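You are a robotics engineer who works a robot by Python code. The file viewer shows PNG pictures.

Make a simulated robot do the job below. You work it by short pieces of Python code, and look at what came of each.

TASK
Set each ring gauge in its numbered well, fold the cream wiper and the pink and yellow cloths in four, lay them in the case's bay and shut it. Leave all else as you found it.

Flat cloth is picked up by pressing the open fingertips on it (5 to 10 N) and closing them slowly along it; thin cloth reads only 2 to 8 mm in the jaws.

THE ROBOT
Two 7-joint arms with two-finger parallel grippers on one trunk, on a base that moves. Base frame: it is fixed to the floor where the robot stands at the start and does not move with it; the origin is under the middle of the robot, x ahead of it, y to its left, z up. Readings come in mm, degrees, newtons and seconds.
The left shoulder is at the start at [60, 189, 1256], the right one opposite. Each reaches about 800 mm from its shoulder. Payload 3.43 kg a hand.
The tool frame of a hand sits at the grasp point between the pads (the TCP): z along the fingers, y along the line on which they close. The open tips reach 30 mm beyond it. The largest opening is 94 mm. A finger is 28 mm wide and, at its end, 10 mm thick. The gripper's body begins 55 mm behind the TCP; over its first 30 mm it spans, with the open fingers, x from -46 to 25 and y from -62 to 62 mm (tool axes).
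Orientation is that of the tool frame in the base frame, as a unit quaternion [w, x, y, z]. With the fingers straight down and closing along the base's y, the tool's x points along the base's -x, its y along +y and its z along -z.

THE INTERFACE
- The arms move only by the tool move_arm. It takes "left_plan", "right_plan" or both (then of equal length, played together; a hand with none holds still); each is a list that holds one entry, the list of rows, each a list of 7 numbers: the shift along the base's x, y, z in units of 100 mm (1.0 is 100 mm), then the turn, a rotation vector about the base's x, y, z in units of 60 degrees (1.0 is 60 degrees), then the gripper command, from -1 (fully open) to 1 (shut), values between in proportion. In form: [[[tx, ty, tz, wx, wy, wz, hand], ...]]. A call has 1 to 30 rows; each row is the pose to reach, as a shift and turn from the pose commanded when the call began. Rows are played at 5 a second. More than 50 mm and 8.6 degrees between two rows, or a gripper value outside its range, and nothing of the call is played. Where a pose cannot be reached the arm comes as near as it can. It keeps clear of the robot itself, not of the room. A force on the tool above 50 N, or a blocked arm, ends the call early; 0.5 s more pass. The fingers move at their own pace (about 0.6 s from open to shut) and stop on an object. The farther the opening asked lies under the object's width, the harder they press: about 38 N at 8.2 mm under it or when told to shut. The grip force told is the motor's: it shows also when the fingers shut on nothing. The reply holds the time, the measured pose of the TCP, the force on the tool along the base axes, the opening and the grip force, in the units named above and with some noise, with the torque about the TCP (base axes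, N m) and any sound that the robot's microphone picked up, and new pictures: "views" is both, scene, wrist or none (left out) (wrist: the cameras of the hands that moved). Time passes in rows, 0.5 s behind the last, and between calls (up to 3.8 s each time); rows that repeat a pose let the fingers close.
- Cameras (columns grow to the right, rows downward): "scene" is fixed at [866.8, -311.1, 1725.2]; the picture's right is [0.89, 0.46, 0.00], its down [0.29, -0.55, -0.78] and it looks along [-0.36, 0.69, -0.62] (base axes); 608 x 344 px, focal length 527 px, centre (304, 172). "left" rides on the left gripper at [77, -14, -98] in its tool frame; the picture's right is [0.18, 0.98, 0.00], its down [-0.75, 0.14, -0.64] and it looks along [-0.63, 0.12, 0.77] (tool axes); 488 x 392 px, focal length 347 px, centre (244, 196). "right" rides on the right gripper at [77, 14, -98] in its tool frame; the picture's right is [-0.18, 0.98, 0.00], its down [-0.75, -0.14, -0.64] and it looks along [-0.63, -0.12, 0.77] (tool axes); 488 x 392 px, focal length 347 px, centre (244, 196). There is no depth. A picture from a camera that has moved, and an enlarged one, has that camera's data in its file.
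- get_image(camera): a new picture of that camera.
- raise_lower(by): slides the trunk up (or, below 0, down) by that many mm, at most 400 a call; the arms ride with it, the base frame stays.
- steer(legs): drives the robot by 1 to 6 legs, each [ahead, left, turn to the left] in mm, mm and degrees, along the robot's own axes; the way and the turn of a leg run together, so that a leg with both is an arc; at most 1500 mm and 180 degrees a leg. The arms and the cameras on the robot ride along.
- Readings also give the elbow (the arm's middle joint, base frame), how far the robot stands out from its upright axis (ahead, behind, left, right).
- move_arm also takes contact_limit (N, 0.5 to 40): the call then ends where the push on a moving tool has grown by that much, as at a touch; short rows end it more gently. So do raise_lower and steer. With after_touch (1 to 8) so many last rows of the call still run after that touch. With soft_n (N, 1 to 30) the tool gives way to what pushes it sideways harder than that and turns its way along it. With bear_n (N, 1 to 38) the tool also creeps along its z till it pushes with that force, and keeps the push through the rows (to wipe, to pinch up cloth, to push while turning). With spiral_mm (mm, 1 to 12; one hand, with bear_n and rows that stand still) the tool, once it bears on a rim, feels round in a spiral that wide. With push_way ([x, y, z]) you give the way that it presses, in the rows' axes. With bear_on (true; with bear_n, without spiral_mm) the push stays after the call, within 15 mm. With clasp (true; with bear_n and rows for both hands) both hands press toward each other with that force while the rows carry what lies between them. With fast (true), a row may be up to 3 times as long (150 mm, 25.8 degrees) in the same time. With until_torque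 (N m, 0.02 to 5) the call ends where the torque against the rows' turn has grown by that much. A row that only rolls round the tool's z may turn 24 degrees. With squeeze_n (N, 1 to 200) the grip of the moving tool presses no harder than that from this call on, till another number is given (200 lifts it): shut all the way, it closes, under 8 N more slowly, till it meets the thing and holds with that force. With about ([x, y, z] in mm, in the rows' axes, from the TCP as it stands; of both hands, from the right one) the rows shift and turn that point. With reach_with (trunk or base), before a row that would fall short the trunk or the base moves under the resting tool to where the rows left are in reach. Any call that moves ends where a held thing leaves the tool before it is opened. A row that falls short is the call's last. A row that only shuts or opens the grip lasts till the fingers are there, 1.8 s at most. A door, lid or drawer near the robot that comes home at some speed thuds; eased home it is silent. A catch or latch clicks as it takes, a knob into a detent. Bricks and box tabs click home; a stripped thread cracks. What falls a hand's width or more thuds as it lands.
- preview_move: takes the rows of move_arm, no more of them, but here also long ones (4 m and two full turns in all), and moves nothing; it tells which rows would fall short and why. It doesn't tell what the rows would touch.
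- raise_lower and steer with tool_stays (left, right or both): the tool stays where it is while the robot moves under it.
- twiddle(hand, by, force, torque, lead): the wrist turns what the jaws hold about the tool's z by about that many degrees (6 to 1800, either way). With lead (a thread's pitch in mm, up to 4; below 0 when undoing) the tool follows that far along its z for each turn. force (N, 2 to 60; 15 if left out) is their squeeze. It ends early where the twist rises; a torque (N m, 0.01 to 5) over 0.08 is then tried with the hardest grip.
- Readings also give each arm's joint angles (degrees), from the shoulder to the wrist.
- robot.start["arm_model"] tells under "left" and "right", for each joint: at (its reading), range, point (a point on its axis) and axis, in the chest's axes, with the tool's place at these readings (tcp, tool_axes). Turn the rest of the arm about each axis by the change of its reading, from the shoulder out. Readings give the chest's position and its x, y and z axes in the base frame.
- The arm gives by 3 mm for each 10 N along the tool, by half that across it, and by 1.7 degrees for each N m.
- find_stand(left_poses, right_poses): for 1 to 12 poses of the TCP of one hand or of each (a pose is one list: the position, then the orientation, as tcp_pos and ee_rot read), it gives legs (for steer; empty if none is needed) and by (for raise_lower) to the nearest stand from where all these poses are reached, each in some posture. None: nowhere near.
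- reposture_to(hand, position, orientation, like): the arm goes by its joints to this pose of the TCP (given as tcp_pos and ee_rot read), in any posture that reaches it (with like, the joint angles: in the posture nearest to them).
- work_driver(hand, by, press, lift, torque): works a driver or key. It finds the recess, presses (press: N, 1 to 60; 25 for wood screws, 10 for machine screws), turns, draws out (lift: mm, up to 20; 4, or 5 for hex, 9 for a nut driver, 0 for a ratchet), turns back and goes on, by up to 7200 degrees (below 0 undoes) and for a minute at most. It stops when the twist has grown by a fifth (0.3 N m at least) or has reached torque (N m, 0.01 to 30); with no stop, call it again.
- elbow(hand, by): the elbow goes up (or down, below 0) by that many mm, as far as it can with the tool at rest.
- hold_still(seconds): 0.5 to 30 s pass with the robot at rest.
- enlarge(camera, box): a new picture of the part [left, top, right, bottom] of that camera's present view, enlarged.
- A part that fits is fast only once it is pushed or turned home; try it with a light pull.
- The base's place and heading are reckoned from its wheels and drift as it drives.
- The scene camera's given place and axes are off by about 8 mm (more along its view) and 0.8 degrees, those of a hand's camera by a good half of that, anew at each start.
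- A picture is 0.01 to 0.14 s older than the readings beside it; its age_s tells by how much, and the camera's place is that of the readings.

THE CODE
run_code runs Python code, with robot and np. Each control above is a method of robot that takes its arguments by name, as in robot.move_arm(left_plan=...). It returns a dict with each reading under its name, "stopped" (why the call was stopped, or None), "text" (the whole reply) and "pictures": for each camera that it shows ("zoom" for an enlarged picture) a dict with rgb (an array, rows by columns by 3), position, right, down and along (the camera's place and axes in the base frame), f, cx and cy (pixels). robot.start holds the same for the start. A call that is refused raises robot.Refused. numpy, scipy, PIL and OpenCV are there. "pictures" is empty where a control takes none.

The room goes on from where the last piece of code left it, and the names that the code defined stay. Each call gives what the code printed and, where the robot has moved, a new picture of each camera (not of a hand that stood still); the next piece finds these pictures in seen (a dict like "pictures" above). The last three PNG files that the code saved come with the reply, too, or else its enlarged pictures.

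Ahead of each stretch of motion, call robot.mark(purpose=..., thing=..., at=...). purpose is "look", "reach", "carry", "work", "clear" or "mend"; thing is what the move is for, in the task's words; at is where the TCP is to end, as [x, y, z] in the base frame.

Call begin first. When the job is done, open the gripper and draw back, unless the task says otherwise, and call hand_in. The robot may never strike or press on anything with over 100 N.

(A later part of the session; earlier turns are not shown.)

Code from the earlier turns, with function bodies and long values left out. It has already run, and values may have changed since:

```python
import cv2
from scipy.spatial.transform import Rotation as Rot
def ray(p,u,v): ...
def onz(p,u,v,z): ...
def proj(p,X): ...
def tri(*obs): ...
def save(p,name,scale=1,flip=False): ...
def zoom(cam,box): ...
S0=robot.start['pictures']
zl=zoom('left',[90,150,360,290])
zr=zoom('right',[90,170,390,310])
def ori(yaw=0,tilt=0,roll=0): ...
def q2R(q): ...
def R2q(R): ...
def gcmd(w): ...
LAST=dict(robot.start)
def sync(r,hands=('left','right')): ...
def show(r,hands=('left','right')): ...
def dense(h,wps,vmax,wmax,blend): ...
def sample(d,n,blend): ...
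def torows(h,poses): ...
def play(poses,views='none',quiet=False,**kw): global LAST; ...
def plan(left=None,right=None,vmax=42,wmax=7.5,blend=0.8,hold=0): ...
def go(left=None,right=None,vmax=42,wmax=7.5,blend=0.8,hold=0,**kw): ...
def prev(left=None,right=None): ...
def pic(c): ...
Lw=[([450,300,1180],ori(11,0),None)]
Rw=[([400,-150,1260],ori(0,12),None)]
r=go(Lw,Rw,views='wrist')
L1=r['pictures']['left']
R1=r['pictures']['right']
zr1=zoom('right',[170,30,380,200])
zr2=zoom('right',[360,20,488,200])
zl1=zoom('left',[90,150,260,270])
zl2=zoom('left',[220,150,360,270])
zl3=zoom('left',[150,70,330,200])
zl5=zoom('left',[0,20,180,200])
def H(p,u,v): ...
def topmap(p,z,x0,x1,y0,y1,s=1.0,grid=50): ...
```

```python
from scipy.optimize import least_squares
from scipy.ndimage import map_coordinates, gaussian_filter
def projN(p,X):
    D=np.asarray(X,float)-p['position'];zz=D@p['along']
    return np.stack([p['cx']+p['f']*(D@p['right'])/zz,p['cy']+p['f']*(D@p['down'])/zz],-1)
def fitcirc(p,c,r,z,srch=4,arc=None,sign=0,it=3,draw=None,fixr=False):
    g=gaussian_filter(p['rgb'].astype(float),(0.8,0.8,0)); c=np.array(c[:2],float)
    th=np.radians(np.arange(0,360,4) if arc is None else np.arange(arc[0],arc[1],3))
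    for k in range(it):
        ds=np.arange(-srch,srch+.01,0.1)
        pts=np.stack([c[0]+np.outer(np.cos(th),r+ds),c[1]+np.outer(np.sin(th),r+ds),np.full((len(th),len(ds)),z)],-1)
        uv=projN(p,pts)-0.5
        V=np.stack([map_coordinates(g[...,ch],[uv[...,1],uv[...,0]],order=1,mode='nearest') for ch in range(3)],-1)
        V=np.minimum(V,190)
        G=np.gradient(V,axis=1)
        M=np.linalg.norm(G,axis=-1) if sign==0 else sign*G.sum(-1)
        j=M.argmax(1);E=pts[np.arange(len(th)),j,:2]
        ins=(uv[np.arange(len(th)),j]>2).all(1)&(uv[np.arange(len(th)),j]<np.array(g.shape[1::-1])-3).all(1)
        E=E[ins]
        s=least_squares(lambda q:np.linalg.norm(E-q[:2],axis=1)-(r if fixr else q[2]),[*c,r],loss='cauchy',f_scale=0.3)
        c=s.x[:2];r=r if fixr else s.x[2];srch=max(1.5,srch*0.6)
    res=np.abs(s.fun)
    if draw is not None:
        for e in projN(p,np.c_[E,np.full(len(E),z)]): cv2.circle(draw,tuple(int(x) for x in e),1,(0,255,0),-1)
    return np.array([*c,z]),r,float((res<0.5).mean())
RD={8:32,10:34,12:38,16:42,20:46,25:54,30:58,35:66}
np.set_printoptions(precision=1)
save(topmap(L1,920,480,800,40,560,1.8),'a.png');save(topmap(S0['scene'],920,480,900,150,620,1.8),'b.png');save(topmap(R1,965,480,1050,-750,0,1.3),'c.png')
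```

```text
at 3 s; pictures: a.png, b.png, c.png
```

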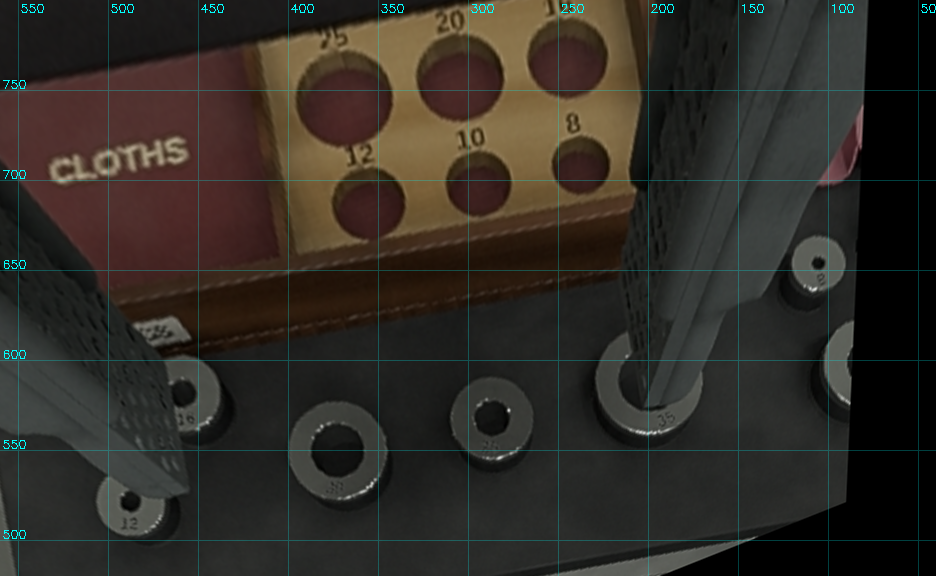

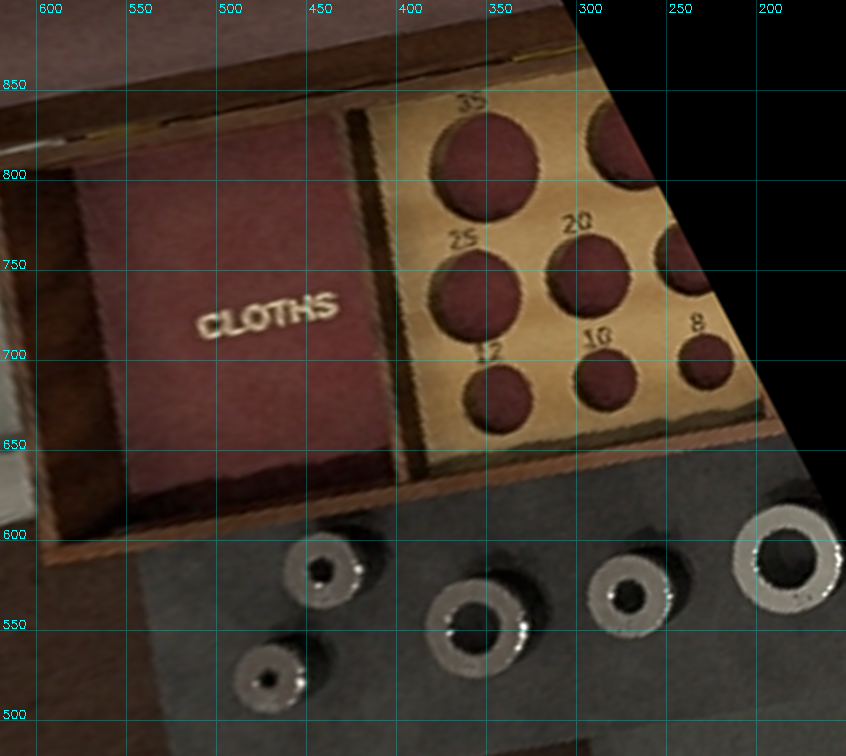

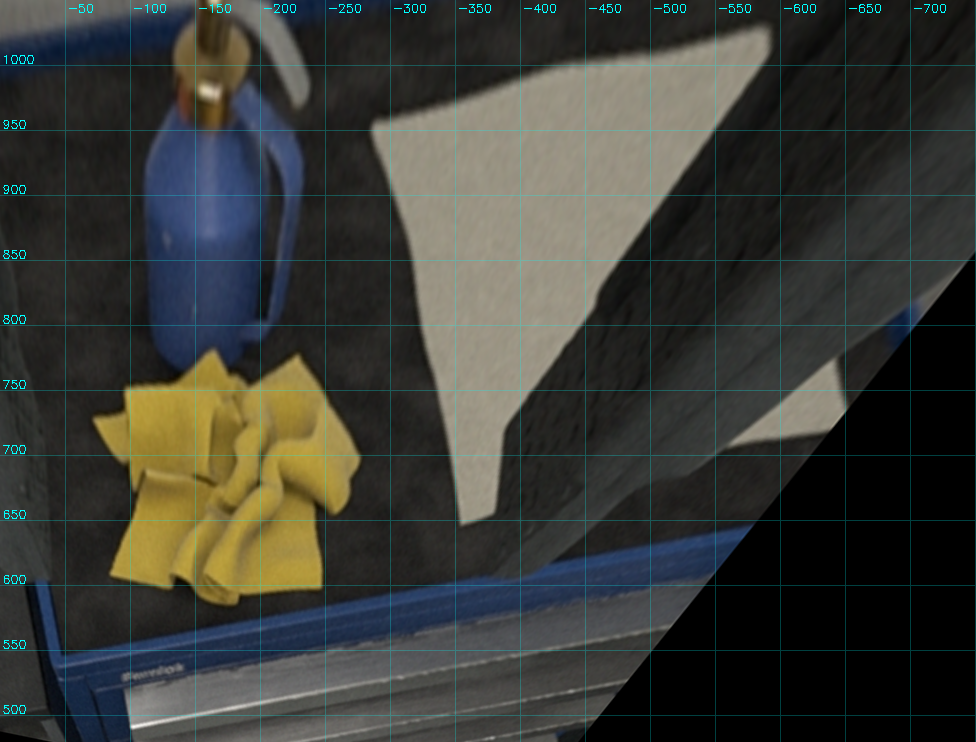

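```python
np.set_printoptions(precision=2)
zs1=zoom('scene',[295,205,375,275]); zs2=zoom('scene',[270,272,350,344]); zs3=zoom('scene',[330,260,480,344])
OBS=[]  # (cam, pictureid, pic, name, uv, radius_in_map, z_map)
def obs(cam,pid,p,name,c,r,z=920,**k):
    C,rr,q=fitcirc(p,c,r,z,**k)
    print(cam,pid,name,C[:2],round(rr,2),'q',round(q,2))
    OBS.append(dict(cam=cam,pid=pid,p=p,name=name,uv=proj(p,C),r=rr,dist=(p['position'][2]-z)))
    return C,rr
for n,c,r in [('w12',(678,343),19.5),('w10',(689,283),17.5),('w8',(699,228),15.5),('w25',(735,356),26),('w20',(746,293),23.5),('w35',(807,351),30.5)]:
    obs('scene','s',zs3,n,c,r,sign=1)
for n,c,r in [('w12',(687,355),20),('w10',(698,294),18),('w8',(708,237),16),('w25',(745,369),27),('w20',(756,305),24),('w16',(767,245),22)]:
    obs('left','L1',zl1,n,c,r,sign=1,srch=3)
for n,p,c,r in [('r12',zs1,(523,470),19),('r16',zs1,(583,441),21),('r30',zs1,(551,356),27),('r20',zs2,(569,271),22.5),('r35',zs2,(590,183),30)]:
    obs('scene','s',p,n,c,r,sign=-1,srch=3)
for n,p,c,r in [('r30',zl3,(549,373),27),('r20',zl3,(568,287),22.5),('r8',zl5,(653,106),14.5)]:
    obs('left','L1',p,n,c,r,sign=-1,srch=3)
for n,u,v,r in [('r35',67,183,30),('r20',170,181,22.5),('r30',271,181,27),('r16',358,219,21)]:
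    obs('left','L0',zl,n,onz(zl,u,v,920),r,sign=-1,srch=3)
for n,u,v,r in [('r25',696,303,25),('r8',760,373,14.5),('r10',670,419,16.5)]:
    obs('right','R0',zr,n,onz(zr,u/2,v/2,920),r,sign=-1,srch=3)
for n,u,v,r in [('r25',728,178,25),('r8',782,314,14.5),('r10',611,405,16.5)]:
    obs('right','R1',zr2,n,onz(zr2,u/2,v/2,920),r,sign=-1,srch=3)
print('bores')
for n,p,c,r in [('r30',zl3,(549,373),15),('r20',zl3,(568,287),10),('r30',zs1,(551,356),15),('r35',zs2,(590,183),17.5),('r25',zr2,onz(zr2,364,89,920),12.5)]:
    print(n,fitcirc(p,c,r,920,sign=1,srch=3))
save(zl5,'a.png',2)
```

```text
scene s w12 [678.21 343.67] 20.05 q 1.0
scene s w10 [688.97 283.92] 18.08 q 1.0
scene s w8 [699.05 228.06] 16.11 q 1.0
scene s w25 [735.38 356.53] 26.5 q 0.99
scene s w20 [746.79 293.64] 24.02 q 1.0
scene s w35 [807.06 351.3 ] 31.01 q 0.99
left L1 w12 [687.11 355.31] 20.41 q 1.0
left L1 w10 [698.22 294.42] 18.4 q 1.0
left L1 w8 [708.65 237.57] 16.38 q 0.99
left L1 w25 [745.37 368.87] 27.03 q 0.96
left L1 w20 [757.16 304.61] 24.5 q 1.0
left L1 w16 [767.93 244.92] 22.49 q 0.99
scene s r12 [523.06 470.86] 18.9 q 0.98
scene s r16 [583.07 441.67] 20.82 q 1.0
scene s r30 [551.25 356.33] 27.23 q 1.0
scene s r20 [568.87 270.74] 22.76 q 1.0
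scene s r35 [589.67 183.28] 29.66 q 1.0
left L1 r30 [549.87 372.71] 27.19 q 1.0
left L1 r20 [567.76 286.95] 22.77 q 1.0
left L1 r8 [653.86 105.61] 14.99 q 0.97
left L0 r35 [587.31 197.74] 29.84 q 0.76
left L0 r20 [566.18 285.28] 22.95 q 0.83
left L0 r30 [548.22 371.11] 27.42 q 0.87
left L0 r16 [580.13 457.23] 21.0 q 0.87
right R0 r25 [605.26  77.71] 26.3 q 0.7
right R0 r8 [662.22 107.51] 15.58 q 0.69
right R0 r10 [689.98  56.91] 18.1 q 0.5
right R1 r25 [600.6   79.99] 26.31 q 0.93
right R1 r8 [657.42 110.02] 15.6 q 0.86
right R1 r10 [684.86  59.76] 17.67 q 0.72
bores
r30 (array([549.89, 372.79, 920.  ]), np.float64(14.940160978165295), 1.0)
r20 (array([567.92, 286.87, 920.  ]), np.float64(9.876393696272595), 1.0)
r30 (array([551.25, 356.48, 920.  ]), np.float64(14.850153928582275), 1.0)
r35 (array([589.64, 183.37, 920.  ]), np.float64(17.412831496854476), 1.0)
r25 (array([600.7 ,  80.06, 920.  ]), np.float64(12.711797452859045), 0.8777777777777778)
at 3 s; pictures: a.png
```

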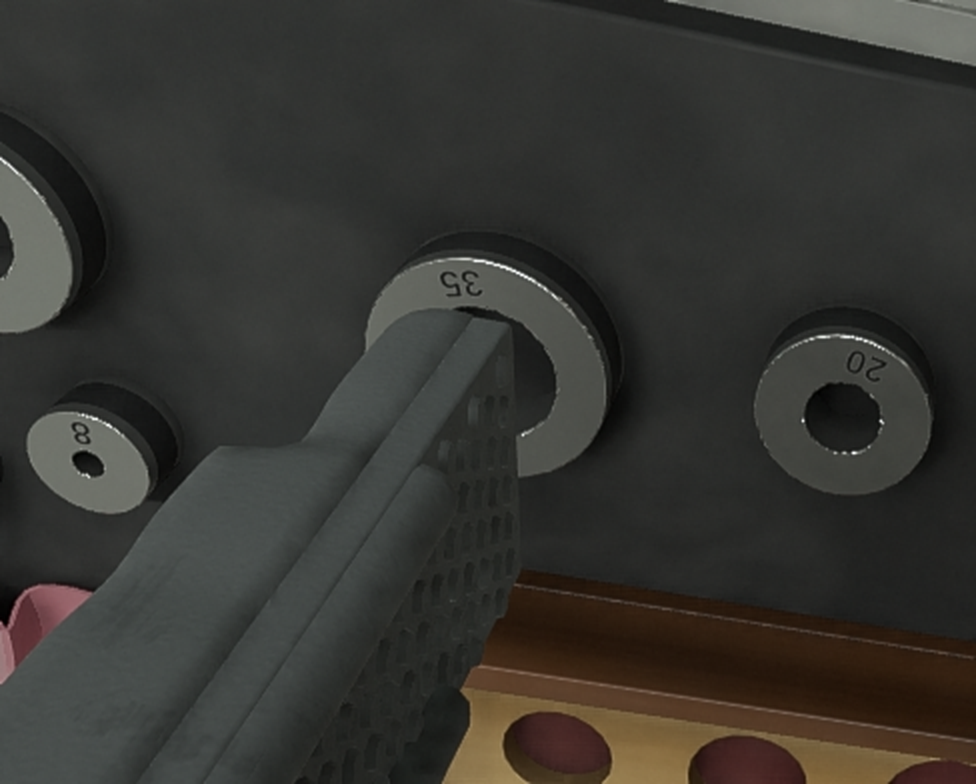

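```python
def toolpts(h,r,pts):
    return np.array(r[h+'_tcp_pos'])+q2R(r[h+'_ee_rot']).apply(pts)
FT={}
for h,P_ in(('left',L1),('right',R1)):
    w=LAST[h+'_gripper_width']/2
    ims=[]
    for sg in(-1,1):
        X=toolpts(h,LAST,[[14,sg*w,30],[-14,sg*w,30],[14,sg*(w+10),30]])
        c=projN(P_,X).mean(0); z=zoom(h,[c[0]-55,c[1]-44,c[0]+55,c[1]+44+20]); FT[h,sg]=z
        im=(255*(z['rgb']/255.)**0.6).astype('u1').copy()
        for e in projN(z,X): cv2.circle(im,tuple(int(x) for x in e),2,(255,0,0),-1)
        print(h,sg,projN(z,X).round(1).tolist())
        ims.append(im)
    save(np.hstack(ims),h+'.png',1.5)
```

```text
left -1 [[274.6, 92.4], [279.3, 311.1], [177.6, 75.8]]
left 1 [[245.4, 92.1], [159.5, 280.3], [326.6, 106.0]]
right -1 [[242.5, 92.0], [328.2, 280.7], [161.0, 106.1]]
right 1 [[213.5, 92.0], [208.2, 311.5], [310.7, 75.2]]
at 3 s; pictures: left.png, right.png
```

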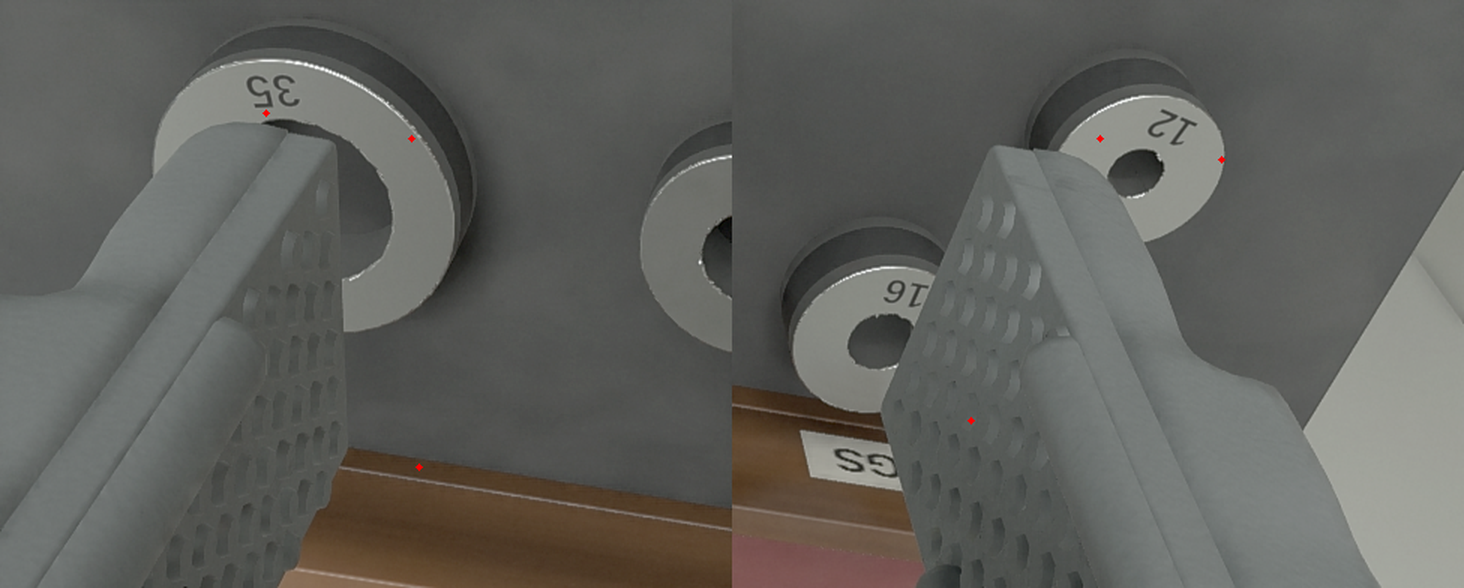

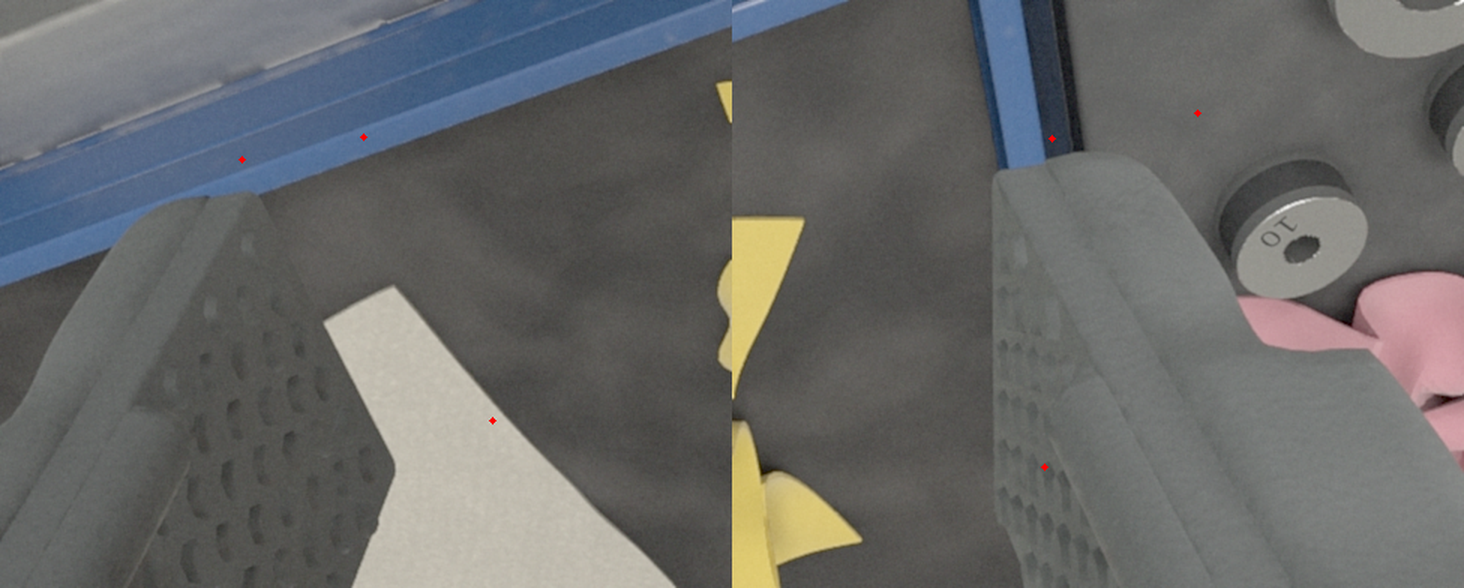

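```python
FOBS=[]
def addf(h,z,r,sg,sx,u,v): FOBS.append(dict(cam=h,p=z,uv=np.array([u,v]),tcp=np.array(r[h+'_tcp_pos']),R=q2R(r[h+'_ee_rot']),sg=sg,sx=sx,w=r[h+'_gripper_width']/2))
for h,sg,sx,u,v in [('left',-1,1,336,141),('left',-1,-1,349,452),('left',1,1,261,145),('left',1,-1,148,405),('right',-1,1,258,191),('right',-1,-1,396,470),('right',1,1,261,172),('right',1,-1,261,510)]:
    addf(h,FT[h,sg],LAST,sg,sx,u/1.5,v/1.5)
TRUE_R=dict(r8=15,r10=17,r12=19,r16=21,r20=23,r25=25.5,r30=27.5,r35=30,w8=16,w10=18,w12=20,w16=22,w20=24,w25=26.5,w30=28.5,w35=31)
CAL={c:np.zeros(6) for c in('left','right','scene')}
def corr(p,d,e=None):
    B=np.stack([p['right'],p['down'],p['along']],1)
    B2=B@Rot.from_rotvec(np.radians(d[3:])).as_matrix()
    pos=p['position']+B@d[:3]
    if e is not None:
        pos=pos+e[:3];B2=Rot.from_rotvec(np.radians(e[3:])).as_matrix()@B2
    return dict(p,position=pos,right=B2[:,0],down=B2[:,1],along=B2[:,2],raw=p)
PTS={}
def BA(verbose=True):
    names=sorted({o['name'] for o in OBS});pids=sorted({o['pid'] for o in OBS if o['cam']!='scene'})
    X0=[]
    for n in names:
        o=[o for o in OBS if o['name']==n][0];X0.append(PTS.get(n,onz(o['p'],*o['uv'],920)))
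    cams=['left','right','scene']
    def unpack(x):
        return dict(zip(cams,x[:18].reshape(3,6))),x[18:21],x[21:24],x[24:26],dict(zip(pids,x[26:26+6*len(pids)].reshape(-1,6))),dict(zip(names,x[26+6*len(pids):].reshape(-1,3)))
    def res(x):
        C,off,fg,zz,E,X=unpack(x);out=[]
        for c in cams: out+=list(C[c]/(np.array([3,3,5,.35,.35,.35])*(1.8 if c=='scene' else 1)))
        out+=list(off/3);out+=list(fg/np.array([0.7,0.7,1.0]))
        for e in E.values(): out+=list(e/np.array([1,1,1,.12,.12,.12]))
        for o in OBS:
            e=None
            if o['cam']!='scene':
                e=E[o['pid']].copy()
                if o['cam']=='right': e[:3]+=off
            q=corr(o['p'],C[o['cam']],e);P=X[o['name']];d=(P-q['position'])@q['along']
            out+=list((proj(q,P)-o['uv'])*d/q['f']/o.get('sig',0.3))
            if o['name'] in TRUE_R and o.get('r'):
                out.append((o['r']*(q['position'][2]-P[2])/o['dist']-TRUE_R[o['name']])/(0.5 if o['cam']=='right' else 0.2))
        for n in names:
            if n in TRUE_R and n[0]=='w': out.append((X[n][2]-zz[0])/0.1)
            if n in TRUE_R and n[0]=='r': out.append((X[n][2]-zz[1])/1.0)
        for o in FOBS:
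            q=corr(o['p'],C[o['cam']]);P=o['tcp']+o['R'].apply([o['sx']*(14+fg[0]),o['sg']*(o['w']+fg[1]),30+fg[2]]);d=(P-q['position'])@q['along']
            out+=list((proj(q,P)-o['uv'])*d/q['f']/0.3)
        return np.array(out)
    x0=np.r_[np.concatenate([CAL[c] for c in cams]),np.zeros(6),925,918,np.zeros(6*len(pids)),np.ravel(X0)]
    s=least_squares(res,x0,loss='soft_l1',f_scale=2)
    C,off,fg,zz,E,X=unpack(s.x);CAL.update(C);PTS.update(X)
    globals().update(ROFF=off,PE=E)
    if verbose:
        print('cost',s.cost,'n',len(s.fun),'max',np.abs(s.fun).max());[print(c,C[c]) for c in cams];print('right off',off,'finger',fg,'z',zz)
        for k,e in E.items(): print(k,e)
        for n in names: print(n,X[n])
BA()
```

```text
cost 16.065662110291903 n 169 max 2.8402799600996507
left [ 6.55  0.93 -4.12 -0.08  0.17 -0.16]
right [ 5.73 -4.03  6.34  0.11  0.06  0.25]
scene [  4.71 -15.34   5.7    0.06   0.04  -0.51]
right off [ 0.25 -0.62 -1.37] finger [-0.42 -0.   -0.05] z [930.97 921.56]
L0 [-0.31  0.04 -0.15  0.02  0.01 -0.03]
L1 [ 0.26 -0.25  0.11 -0.02 -0.01 -0.02]
R0 [ 0.14 -0.25 -0.05 -0.02 -0.03 -0.02]
R1 [-0.12  0.18 -0.1   0.02  0.02  0.01]
r10 [679.27  61.48 921.92]
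r12 [518.23 495.27 921.6 ]
r16 [578.97 466.12 921.75]
r20 [565.66 293.05 921.42]
r25 [597.65  81.91 921.27]
r30 [547.33 379.43 921.47]
r35 [587.2  204.89 921.28]
r8 [652.84 110.84 921.78]
w10 [688.74 300.43 930.97]
w12 [677.65 360.18 930.97]
w16 [757.35 252.1  930.97]
w20 [746.47 310.68 930.98]
w25 [734.71 373.69 930.97]
w35 [806.32 369.15 930.97]
w8 [699.14 244.63 930.97]
at 3 s; pictures: none, as the robot has not moved
```

```python
def C(p,cam): return corr(p,CAL[cam])
za=zoom('scene',[400,0,608,118]); zb=zoom('scene',[0,150,300,344])
save((255*(za['rgb']/255.)**0.7).astype('u1'),'a.png',1.5);save((255*(zb['rgb']/255.)**0.6).astype('u1'),'b.png',1.5)
print(LAST['stands out'],LAST['chest position'])
for tilt in (0,10):
    P=[[806,369,962,*R2q(ori(10.5,tilt))],[820,285,962,*R2q(ori(10.5,tilt))],[518,495,945,*R2q(ori(10.5,tilt))],[587,205,1040,*R2q(ori(10.5,tilt))]]
    r=robot.find_stand(left_poses=P);print(r['text'])
Sc=C(S0['scene'],'scene');L0c=C(S0['left'],'left');L1c=C(L1,'left');R0c=C(S0['right'],'right');R1c=C(R1,'right')
A=np.radians(10.5);U=np.array([np.cos(A),np.sin(A),0]);V=np.array([-np.sin(A),np.cos(A),0])
def uvz(X): return np.array([X@U,X@V,X[2]])
print('corner',uvz(tri((Sc,310,196),(L1c,456,90))[0]),tri((Sc,310,196),(L1c,456,90)))
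for z in(1500,1550,1600,1650): print(z,[uvz(onz(Sc,u,v,z)).round() for u,v in[(170,2),(400,28),(606,58)]])
```

```text
[500.0, 230.0, 360.0, 260.0] [1.4, 0.6, 1256.1]
legs: [[150.0, 225.0, 0.0], [0.0, 0.0, -60.0]]
by: -100.0
legs: [[225.0, 75.0, 0.0]]
by: -100.0
corner [528.45 475.04 900.31] (array([433.03, 563.39, 900.31]), [0.9, 0.9])
1500 [array([ 457.,   98., 1500.]), array([ 733.,  109., 1500.]), array([ 940.,  100., 1500.])]
1550 [array([ 530.,  -19., 1550.]), array([ 747.,  -11., 1550.]), array([ 909.,  -17., 1550.])]
1600 [array([ 602., -136., 1600.]), array([ 760., -130., 1600.]), array([ 878., -135., 1600.])]
1650 [array([ 675., -253., 1650.]), array([ 773., -249., 1650.]), array([ 848., -252., 1650.])]
at 3 s; pictures: scene, a.png, b.png
```

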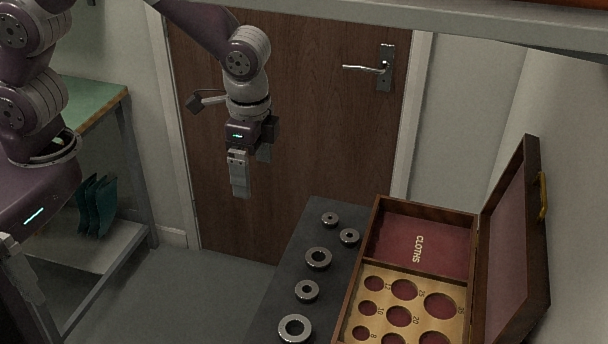

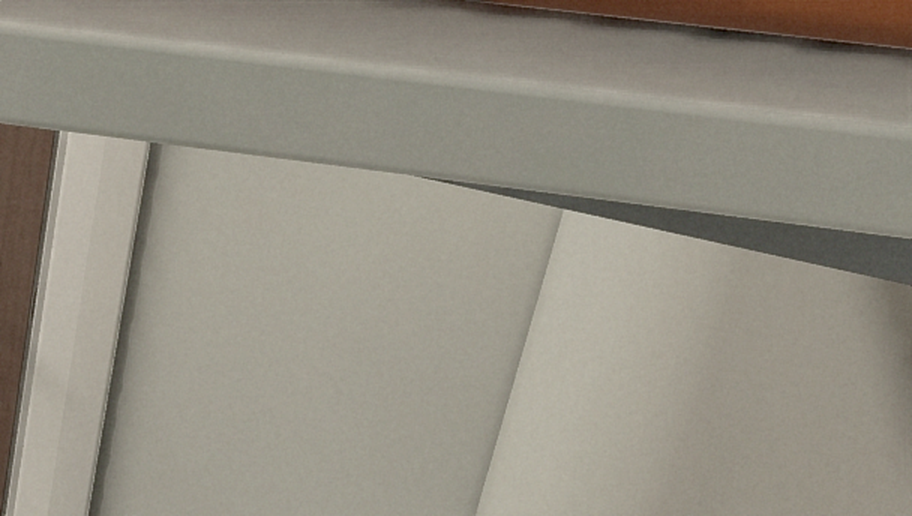

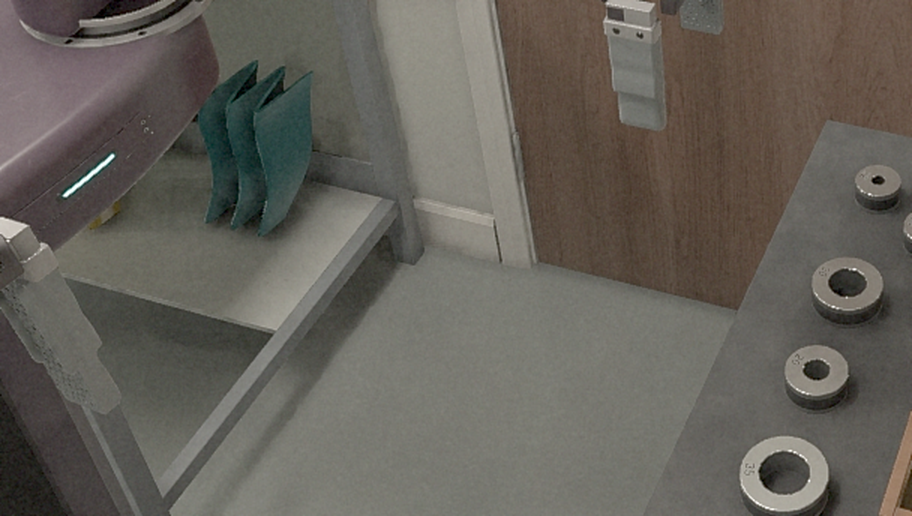

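```python
def W_(u,v,z): return u*U+v*V+np.array([0,0,z])
for u,v in[(860,216),(900,200),(940,200),(900,-600)]:
    for t in(0,15):
        P=[[*W_(u,v,962),*R2q(ori(10.5,t))],[*W_(u,v-100,962),*R2q(ori(10.5,t))]]
        print(u,v,t,robot.find_stand(left_poses=P)['text'].replace('\n',' '))
# cabinet fronts
zrc=C(zr,'right');zr1c=C(zr1,'right');zr2c=C(zr2,'right')
for n,o in dict(blue_inner=[H(zrc,417,324),H(zr1c,803,138)],blue_outer=[H(zrc,428,286),H(zr1c,815,68)],handle_root=[H(zrc,333,275),H(zr1c,608,82)],handle_lip=[H(zrc,303,222),H(zr2c,133,8)],
   y1=[H(zrc,378,420),H(zr1c,662,359)],y3=[H(zrc,444,552),H(zr1c,711,631)],grey=[H(zrc,485,215),H(zr2c,398,22)]).items():
    X,e=tri(*o);print(n,uvz(X),e)
X,e=tri((L0c,301,24),(L1c,335,12));print(uvz(X),e)
X,e=tri((L0c,352,134),(L1c,407,63));print('grey handle',uvz(X),e)
AM=robot.start['arm_model']
def fk(h,q):
    m=AM[h];T=np.eye(4);pts=[]
    for i in range(7):
        p=np.array(m['point'][i]);a=np.array(m['axis'][i]);a=a/np.linalg.norm(a)
        pts.append(T[:3,:3]@p+T[:3,3])
        Rm=Rot.from_rotvec(a*np.radians(q[i]-m['at'][i])).as_matrix();Ti=np.eye(4);Ti[:3,:3]=Rm;Ti[:3,3]=p-Rm@p;T=T@Ti
    return T[:3,:3]@np.array(m['tcp'])+T[:3,3],T[:3,:3]@np.array(m['tool_axes']).T,np.array(pts)
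def ik(h,p,R,q0=None):
    m=AM[h];lo,hi=np.array(m['range']).T;q0=np.array(m['at']) if q0 is None else np.array(q0,float);Rm=R.as_matrix()
    def f(q):
        P,Q,_=fk(h,q);return np.r_[P-p,200*Rot.from_matrix(Q@Rm.T).as_rotvec(),0.002*(q-q0)]
    s=least_squares(f,np.clip(q0,lo+1.1,hi-1.1),bounds=(lo+1,hi-1));return s.x,np.linalg.norm(s.fun[:6])
for zs_ in(1156,1200,1256):
    for t in(0,5,10,15,20,30):
        for d in range(660,400,-10):
            q,e=ik('left',np.array([60+d,189,962-zs_]),ori(0,t),[0,40,10,70,0,50,0])
            if e<0.5: print(zs_,t,d,end=' | ');break
    print()
```

```text
860 216 0 legs: [[225.0, 75.0, 0.0], [0.0, 0.0, -60.0]] by: 0.0
860 216 15 legs: [[225.0, 75.0, 0.0]] by: -100.0
900 200 0 legs: [[225.0, 75.0, 0.0], [0.0, 0.0, -60.0]] by: -100.0
900 200 15 legs: [[225.0, 75.0, 0.0], [0.0, 0.0, -60.0]] by: 0.0
940 200 0 legs: [[225.0, 75.0, 0.0], [0.0, 0.0, -60.0]] by: -100.0
940 200 15 legs: [[225.0, 75.0, 0.0], [0.0, 0.0, -60.0]] by: -100.0
900 -600 0 legs: [[450.0, -825.0, 0.0], [0.0, 0.0, -60.0]] by: 0.0
900 -600 15 legs: [[300.0, -525.0, 0.0], [0.0, 0.0, -60.0]] by: 0.0
blue_inner [ 527.4  -140.6   965.44] [0.3, 0.3]
blue_outer [ 519.89 -132.91  950.54] [0.2, 0.2]
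handle_root [ 518.15 -182.3   924.35] [0.2, 0.2]
handle_lip [ 485.64 -181.66  921.81] [0.1, 0.1]
y1 [ 586.56 -188.35  957.44] [0.5, 0.5]
y3 [ 693.82 -197.78  964.88] [3.6, 3.6]
grey [ 532.57 -110.45  895.05] [0.1, 0.1]
[551.98 476.65 203.25] [49.8, 49.8]
grey handle [539.91 465.27 790.24] [1.2, 1.2]
1156 0 520 | 1156 5 560 | 1156 10 600 | 1156 15 630 | 1156 20 650 | 1156 30 660 | 
1200 0 540 | 1200 5 580 | 1200 10 610 | 1200 15 630 | 1200 20 660 | 1200 30 660 | 
1256 0 550 | 1256 5 580 | 1256 10 610 | 1256 15 630 | 1256 20 650 | 1256 30 660 |
at 3 s; pictures: scene
```

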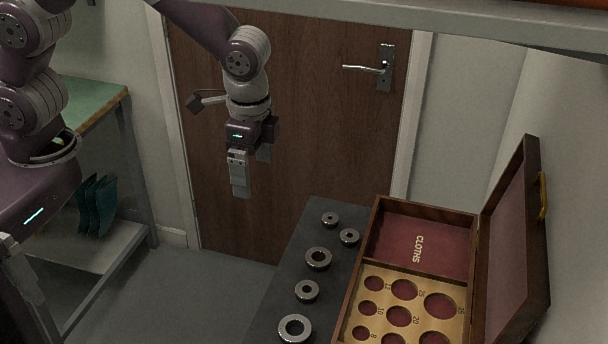

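```python
def zscan(p,c,r,z0,z1,arc,sign=0):
    g=gaussian_filter(p['rgb'].astype(float),(0.8,0.8,0));th=np.radians(np.arange(*arc,2));zs=np.arange(z0,z1,0.25);out=[]
    for z in zs:
        uv=projN(p,np.c_[c[0]+r*np.cos(th),c[1]+r*np.sin(th),np.full(len(th),z)])-0.5
        out.append([map_coordinates(g[...,k],[uv[:,1],uv[:,0]],order=1).mean() for k in range(3)])
    G=np.linalg.norm(np.gradient(np.array(out),axis=0),axis=1)
    from scipy.signal import find_peaks
    pk,_=find_peaks(G);pk=pk[np.argsort(-G[pk])][:5]
    return [(float(zs[i]),round(float(G[i]),2)) for i in pk]
zl1c=C(zl1,'left');zs1c=C(zs1,'scene');zs2c=C(zs2,'scene');zs3c=C(zs3,'scene')
for n in('w8','w10','w20','w25'): print(n,zscan(zl1c,PTS[n],TRUE_R[n],905,936,(-30,30)))
for n,p in(('r12',zs1c),('r16',zs1c),('r30',zs1c),('r20',zs2c)): print(n,zscan(p,PTS[n],TRUE_R[n],890,926,(-90,-40)))
print('r8',zscan(C(zl5,'left'),PTS['r8'],15,890,926,(120,170)))
print('r25',zscan(zr2c,PTS['r25'],25.5,890,926,(200,240)))
for n in sorted(PTS): print(n,uvz(PTS[n]))
zc=zoom('scene',[330,120,570,344]);zd=zoom('scene',[460,120,580,240]);ze=zoom('scene',[460,224,580,344])
save(zc,'a.png',2);save(zd,'b.png',2);save(ze,'c.png',2)
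```

```text
w8 [(930.5, 17.47), (932.5, 7.22), (921.5, 3.13), (927.75, 1.5), (918.5, 1.26)]
w10 [(930.5, 15.65), (932.75, 9.18), (934.75, 2.97), (921.25, 2.84), (927.5, 1.53)]
w20 [(930.75, 15.71), (932.75, 9.07), (921.5, 4.49), (934.25, 2.62), (919.5, 1.37)]
w25 [(930.5, 13.62), (932.75, 9.06), (921.5, 5.01), (934.5, 4.15), (919.25, 1.05)]
r12 [(921.5, 27.13), (922.75, 12.08), (916.75, 4.99), (904.75, 4.57), (899.75, 4.4)]
r16 [(921.75, 28.09), (923.0, 11.32), (916.75, 5.4), (905.0, 4.61), (900.25, 3.4)]
r30 [(921.5, 23.99), (923.0, 11.24), (896.0, 7.66), (916.75, 5.22), (904.75, 4.5)]
r20 [(921.5, 27.21), (923.0, 9.75), (904.5, 5.95), (916.5, 5.89), (899.75, 2.86)]
r8 [(920.5, 21.11), (916.0, 5.24), (922.25, 4.41), (904.25, 4.2), (899.0, 1.09)]
r25 [(922.0, 19.24), (924.5, 13.18), (917.75, 3.71), (906.0, 2.96), (901.25, 1.36)]
r10 [679.1  -63.33 921.92]
r12 [599.81 392.54 921.6 ]
r16 [654.22 352.81 921.75]
r20 [609.6  185.06 921.42]
r25 [602.57 -28.37 921.27]
r30 [607.31 273.33 921.47]
r35 [614.7   94.45 921.28]
r8 [662.11  -9.99 921.78]
w10 [731.96 169.89 930.97]
w12 [731.94 230.66 930.97]
w16 [790.61 109.87 930.97]
w20 [790.58 169.44 930.98]
w25 [790.5  233.54 930.97]
w35 [860.09 216.03 930.97]
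w8 [732.02 113.13 930.97]
at 3 s; pictures: a.png, b.png, c.png
```

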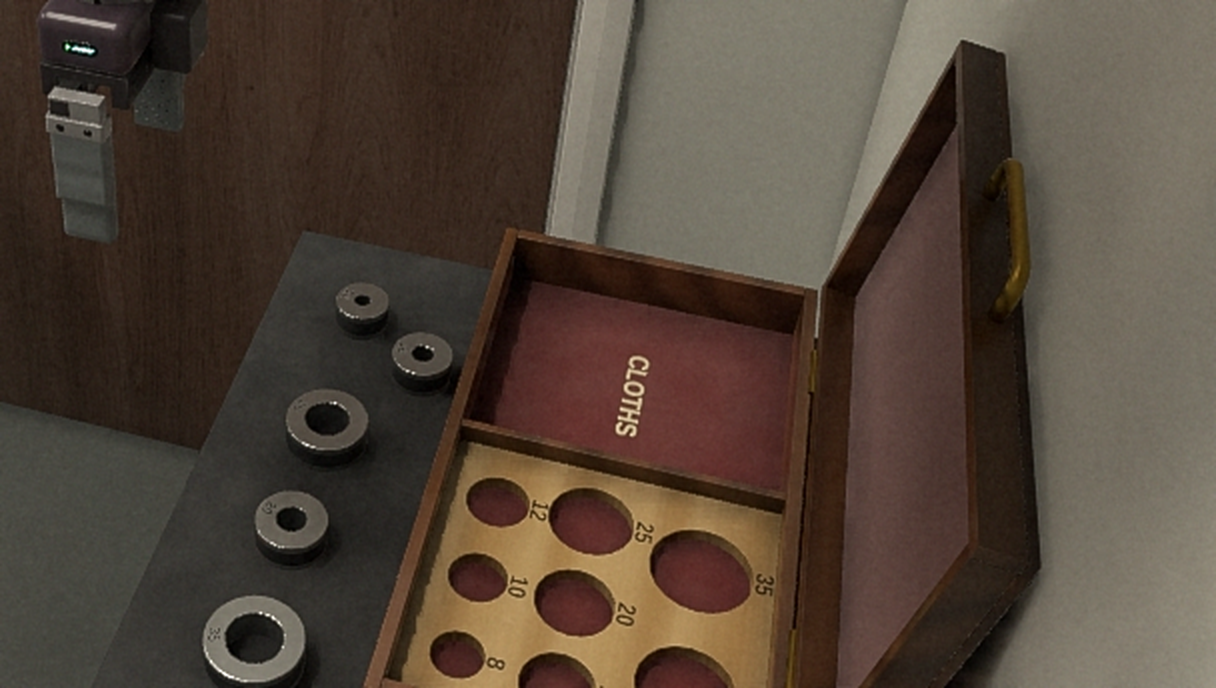

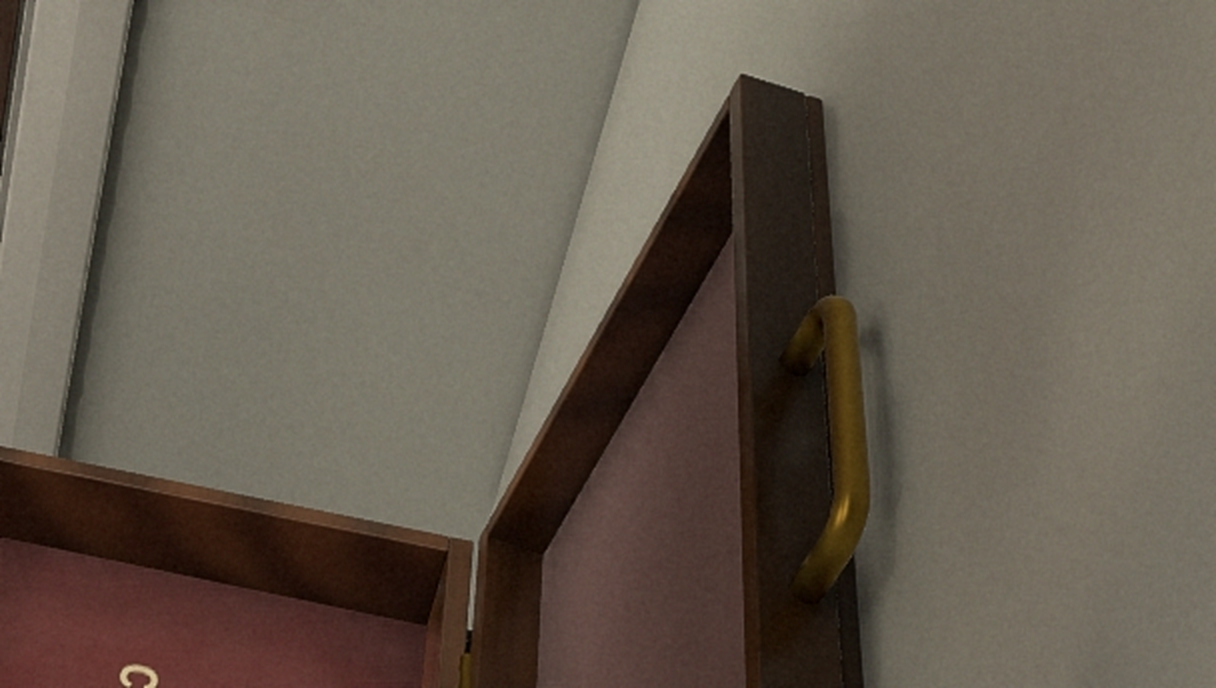

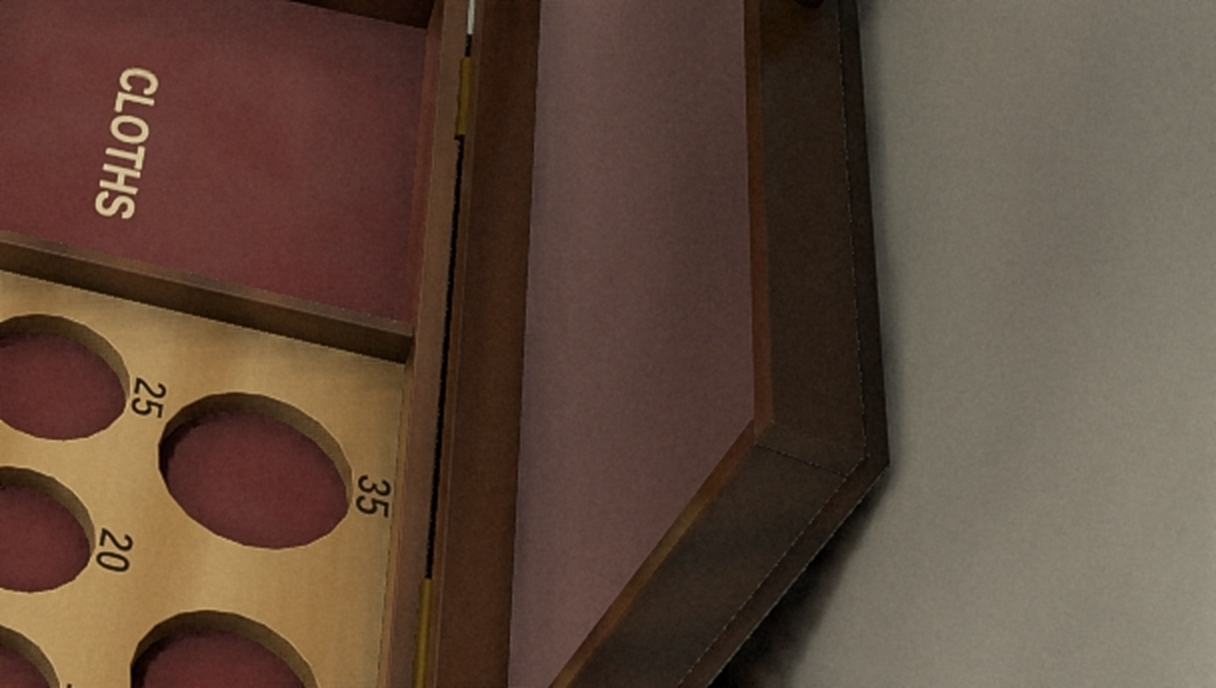

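```python
zcc=C(zc,'scene');zdc=C(zd,'scene');zec=C(ze,'scene');zl2c=C(zl2,'left')
X,e=tri(H(zcc,466,421),H(zl2c,277,331));print('divider/front',uvz(X),e)
zw=X[2]
for z in(zw,950,955):
  print(z,{n:uvz(onz(p,u/2,v/2,z)).round().tolist() for n,p,u,v in[('FLout',zcc,507,229),('FLin',zcc,518,238),('BLout',zdc,471,541),('BLin',zdc,447,552),('div_back_bay',zec,411,324),('div_back_w',zec,410,337),('FRin',zcc,388,682),('hinge1',zec,465,60),('hinge1b',zec,461,135),('hinge2',zec,426,580)]})
  print(uvz(onz(zl1c,105/2,180/2,z)),uvz(onz(zl1c,95/2,208/2,z)),uvz(onz(zl1c,33/2,545/2,z)))
def onv(p,u,v,vv):
    o,d=ray(p,u,v);return o+d*(vv-o@V)/(d@V)
def onu(p,u,v,uu):
    o,d=ray(p,u,v);return o+d*(uu-o@U)/(d@U)
for vv in (475,480,485): print(vv,uvz(onv(zdc,741/2,75/2,vv)),uvz(onv(zdc,822/2,98/2,vv)),uvz(onv(zdc,482/2,533/2,vv)))
for vv in (65,70,75): print(vv,uvz(onv(zec,757/2,445/2,vv)),uvz(onv(zec,888/2,466/2,vv)))
print('bayfloor',[uvz(onz(zcc,u/2,v/2,910)).round() for u,v in[(521,281),(797,332)]])
```

```text
divider/front [699.79 279.94 944.34] [0.4, 0.4]
944.3419961847752 {'FLout': [688.0, 477.0, 944.0], 'FLin': [697.0, 470.0, 944.0], 'BLout': [912.0, 480.0, 944.0], 'BLin': [904.0, 471.0, 944.0], 'div_back_bay': [903.0, 281.0, 944.0], 'div_back_w': [903.0, 275.0, 944.0], 'FRin': [700.0, 74.0, 944.0], 'hinge1': [913.0, 415.0, 944.0], 'hinge1b': [914.0, 376.0, 944.0], 'hinge2': [914.0, 179.0, 944.0]}
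[692.32  94.2  944.34] [700.29  91.78 944.34] [809.83  71.65 944.34]
950 {'FLout': [688.0, 471.0, 950.0], 'FLin': [698.0, 463.0, 950.0], 'BLout': [911.0, 473.0, 950.0], 'BLin': [903.0, 464.0, 950.0], 'div_back_bay': [902.0, 276.0, 950.0], 'div_back_w': [902.0, 270.0, 950.0], 'FRin': [701.0, 71.0, 950.0], 'hinge1': [912.0, 409.0, 950.0], 'hinge1b': [913.0, 370.0, 950.0], 'hinge2': [913.0, 174.0, 950.0]}
[687.7   96.03 950.  ] [695.54  93.64 950.  ] [803.25  73.85 950.  ]
955 {'FLout': [689.0, 465.0, 955.0], 'FLin': [699.0, 457.0, 955.0], 'BLout': [911.0, 467.0, 955.0], 'BLin': [902.0, 458.0, 955.0], 'div_back_bay': [901.0, 271.0, 955.0], 'div_back_w': [901.0, 266.0, 955.0], 'FRin': [701.0, 67.0, 955.0], 'hinge1': [912.0, 403.0, 955.0], 'hinge1b': [912.0, 364.0, 955.0], 'hinge2': [912.0, 170.0, 955.0]}
[683.63  97.64 955.  ] [691.35  95.29 955.  ] [797.43  75.79 955.  ]
475 [ 952.92  475.   1171.37] [ 979.41  475.   1167.74] [914.67 475.   953.42]
480 [ 953.77  480.   1168.33] [ 980.4   480.   1164.68] [915.31 480.   949.19]
485 [ 954.62  485.   1165.29] [ 981.39  485.   1161.61] [915.96 485.   944.97]
65 [ 952.13   65.   1164.58] [ 979.91   65.   1167.84]
70 [ 953.65   70.   1159.05] [ 981.69   70.   1162.33]
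75 [ 955.17   75.   1153.51] [ 983.48   75.   1156.83]
bayfloor [array([705., 462., 910.]), array([906., 470., 910.])]
at 3 s; pictures: none, as the robot has not moved
```

```python
robot.mark(purpose='reach',thing='ring gauges and case',at=[615,520,1100])
r=robot.raise_lower(by=-80);LAST.update(r);show(r)
r=robot.steer(legs=[[238,122,10.5]]);LAST.update(r);sync(r);show(r);print(r['robot x, y, heading'],r['chest position'],r['stands out'])
L2=pic('left');R2=pic('right')
```

```text
t 4.2 stopped: None
  left [449.4, 299.0, 1101.2] [0.001, -0.097, 0.995, 0.002] F [-0.1, 0.0, 0.2] w 93.9 g 0.0 J [15.6, 22.4, 6.7, 98.7, -0.3, 52.0, -4.3] E [222.1, 234.0, 1445.2]
  right [399.6, -150.9, 1180.9] [0.103, 0.002, 0.995, 0.001] F [-0.1, 0.2, -0.6] w 93.9 g 0.0 J [-7.2, 2.5, 0.2, 118.4, -1.9, 47.1, 8.6] E [109.0, -183.1, 1492.0]
t 6.8 stopped: None
  left [607.2, 523.1, 1100.7] [-0.001, -0.192, 0.981, 0.001] F [-0.1, 0.0, 0.0] w 93.9 g 0.1 J [15.8, 22.6, 6.6, 98.6, -0.1, 52.2, -4.6] E [397.1, 415.9, 1444.9]
  right [643.7, 71.3, 1180.5] [0.102, -0.093, 0.99, 0.011] F [-0.9, 0.2, -0.1] w 93.9 g 0.1 J [-7.2, 2.5, 0.3, 118.5, -1.9, 47.0, 8.6] E [365.1, -14.8, 1492.0]
[226.4, 148.0, 10.8] [224.3, 144.2, 1176.5] [500.0, 260.0, 360.0, 260.0]
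at 7 s; pictures: scene, right, left
```

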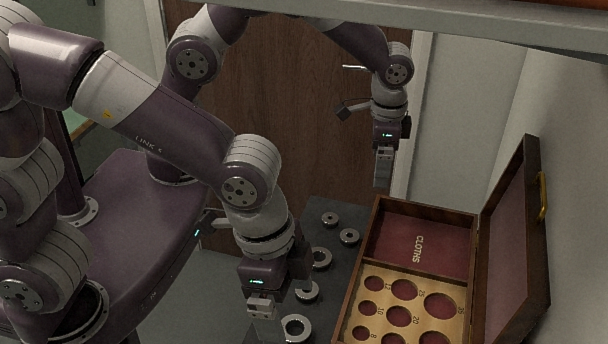

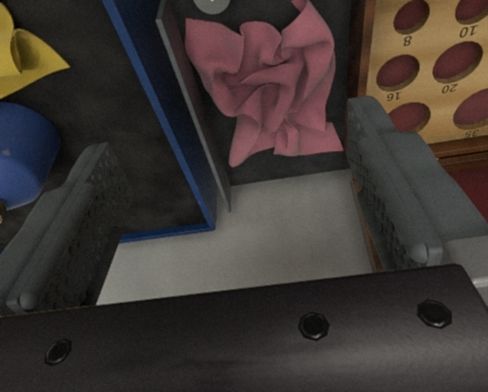

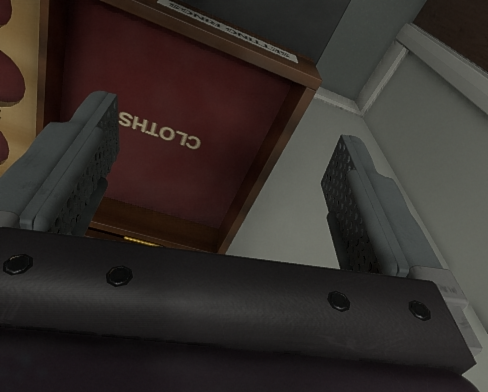

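```python
R2c=C(R2,'right')
zw2=zoom('right',[368,0,488,140]); zp2=zoom('right',[140,0,360,220])
for n in('w8','w16','w20','w10'):
    print(n,PTS[n],fitcirc(C(zw2,'right'),PTS[n],TRUE_R[n],931,srch=5,sign=1))
zp2c=C(zp2,'right')
save(zp2,'a.png',2,True)
for u,v in[(157,14),(163,0),(231,211),(231,185)]: print((u,v),uvz(onv(R2c,u,v,-110)))
def ROOM(u,v,z): return W_(u,v,z)
YAW=10.5
Lw=[(ROOM(640,353,1020),ori(YAW,4),60)];Rw=[(ROOM(595,-28,1020),ori(YAW,7),70)]
prev(Lw,Rw)
```

```text
w8 [699.14 244.63 930.97] (array([698.22, 243.36, 931.  ]), np.float64(16.098085083261715), 0.975)
w16 [757.35 252.1  930.97] (array([756.4 , 251.11, 931.  ]), np.float64(22.110067641997684), 1.0)
w20 [746.47 310.68 930.98] (array([745.64, 310.07, 931.  ]), np.float64(24.131632365125117), 1.0)
w10 [688.74 300.43 930.97] (array([687.7 , 299.57, 931.  ]), np.float64(18.216435621403246), 1.0)
(157, 14) [ 673.16 -110.    952.03]
(163, 0) [ 676.92 -110.    915.75]
(231, 211) [ 971.7  -110.    942.94]
(231, 185) [ 977.58 -110.    886.35]
every row is in reach
at 7 s; pictures: scene, a.png
```

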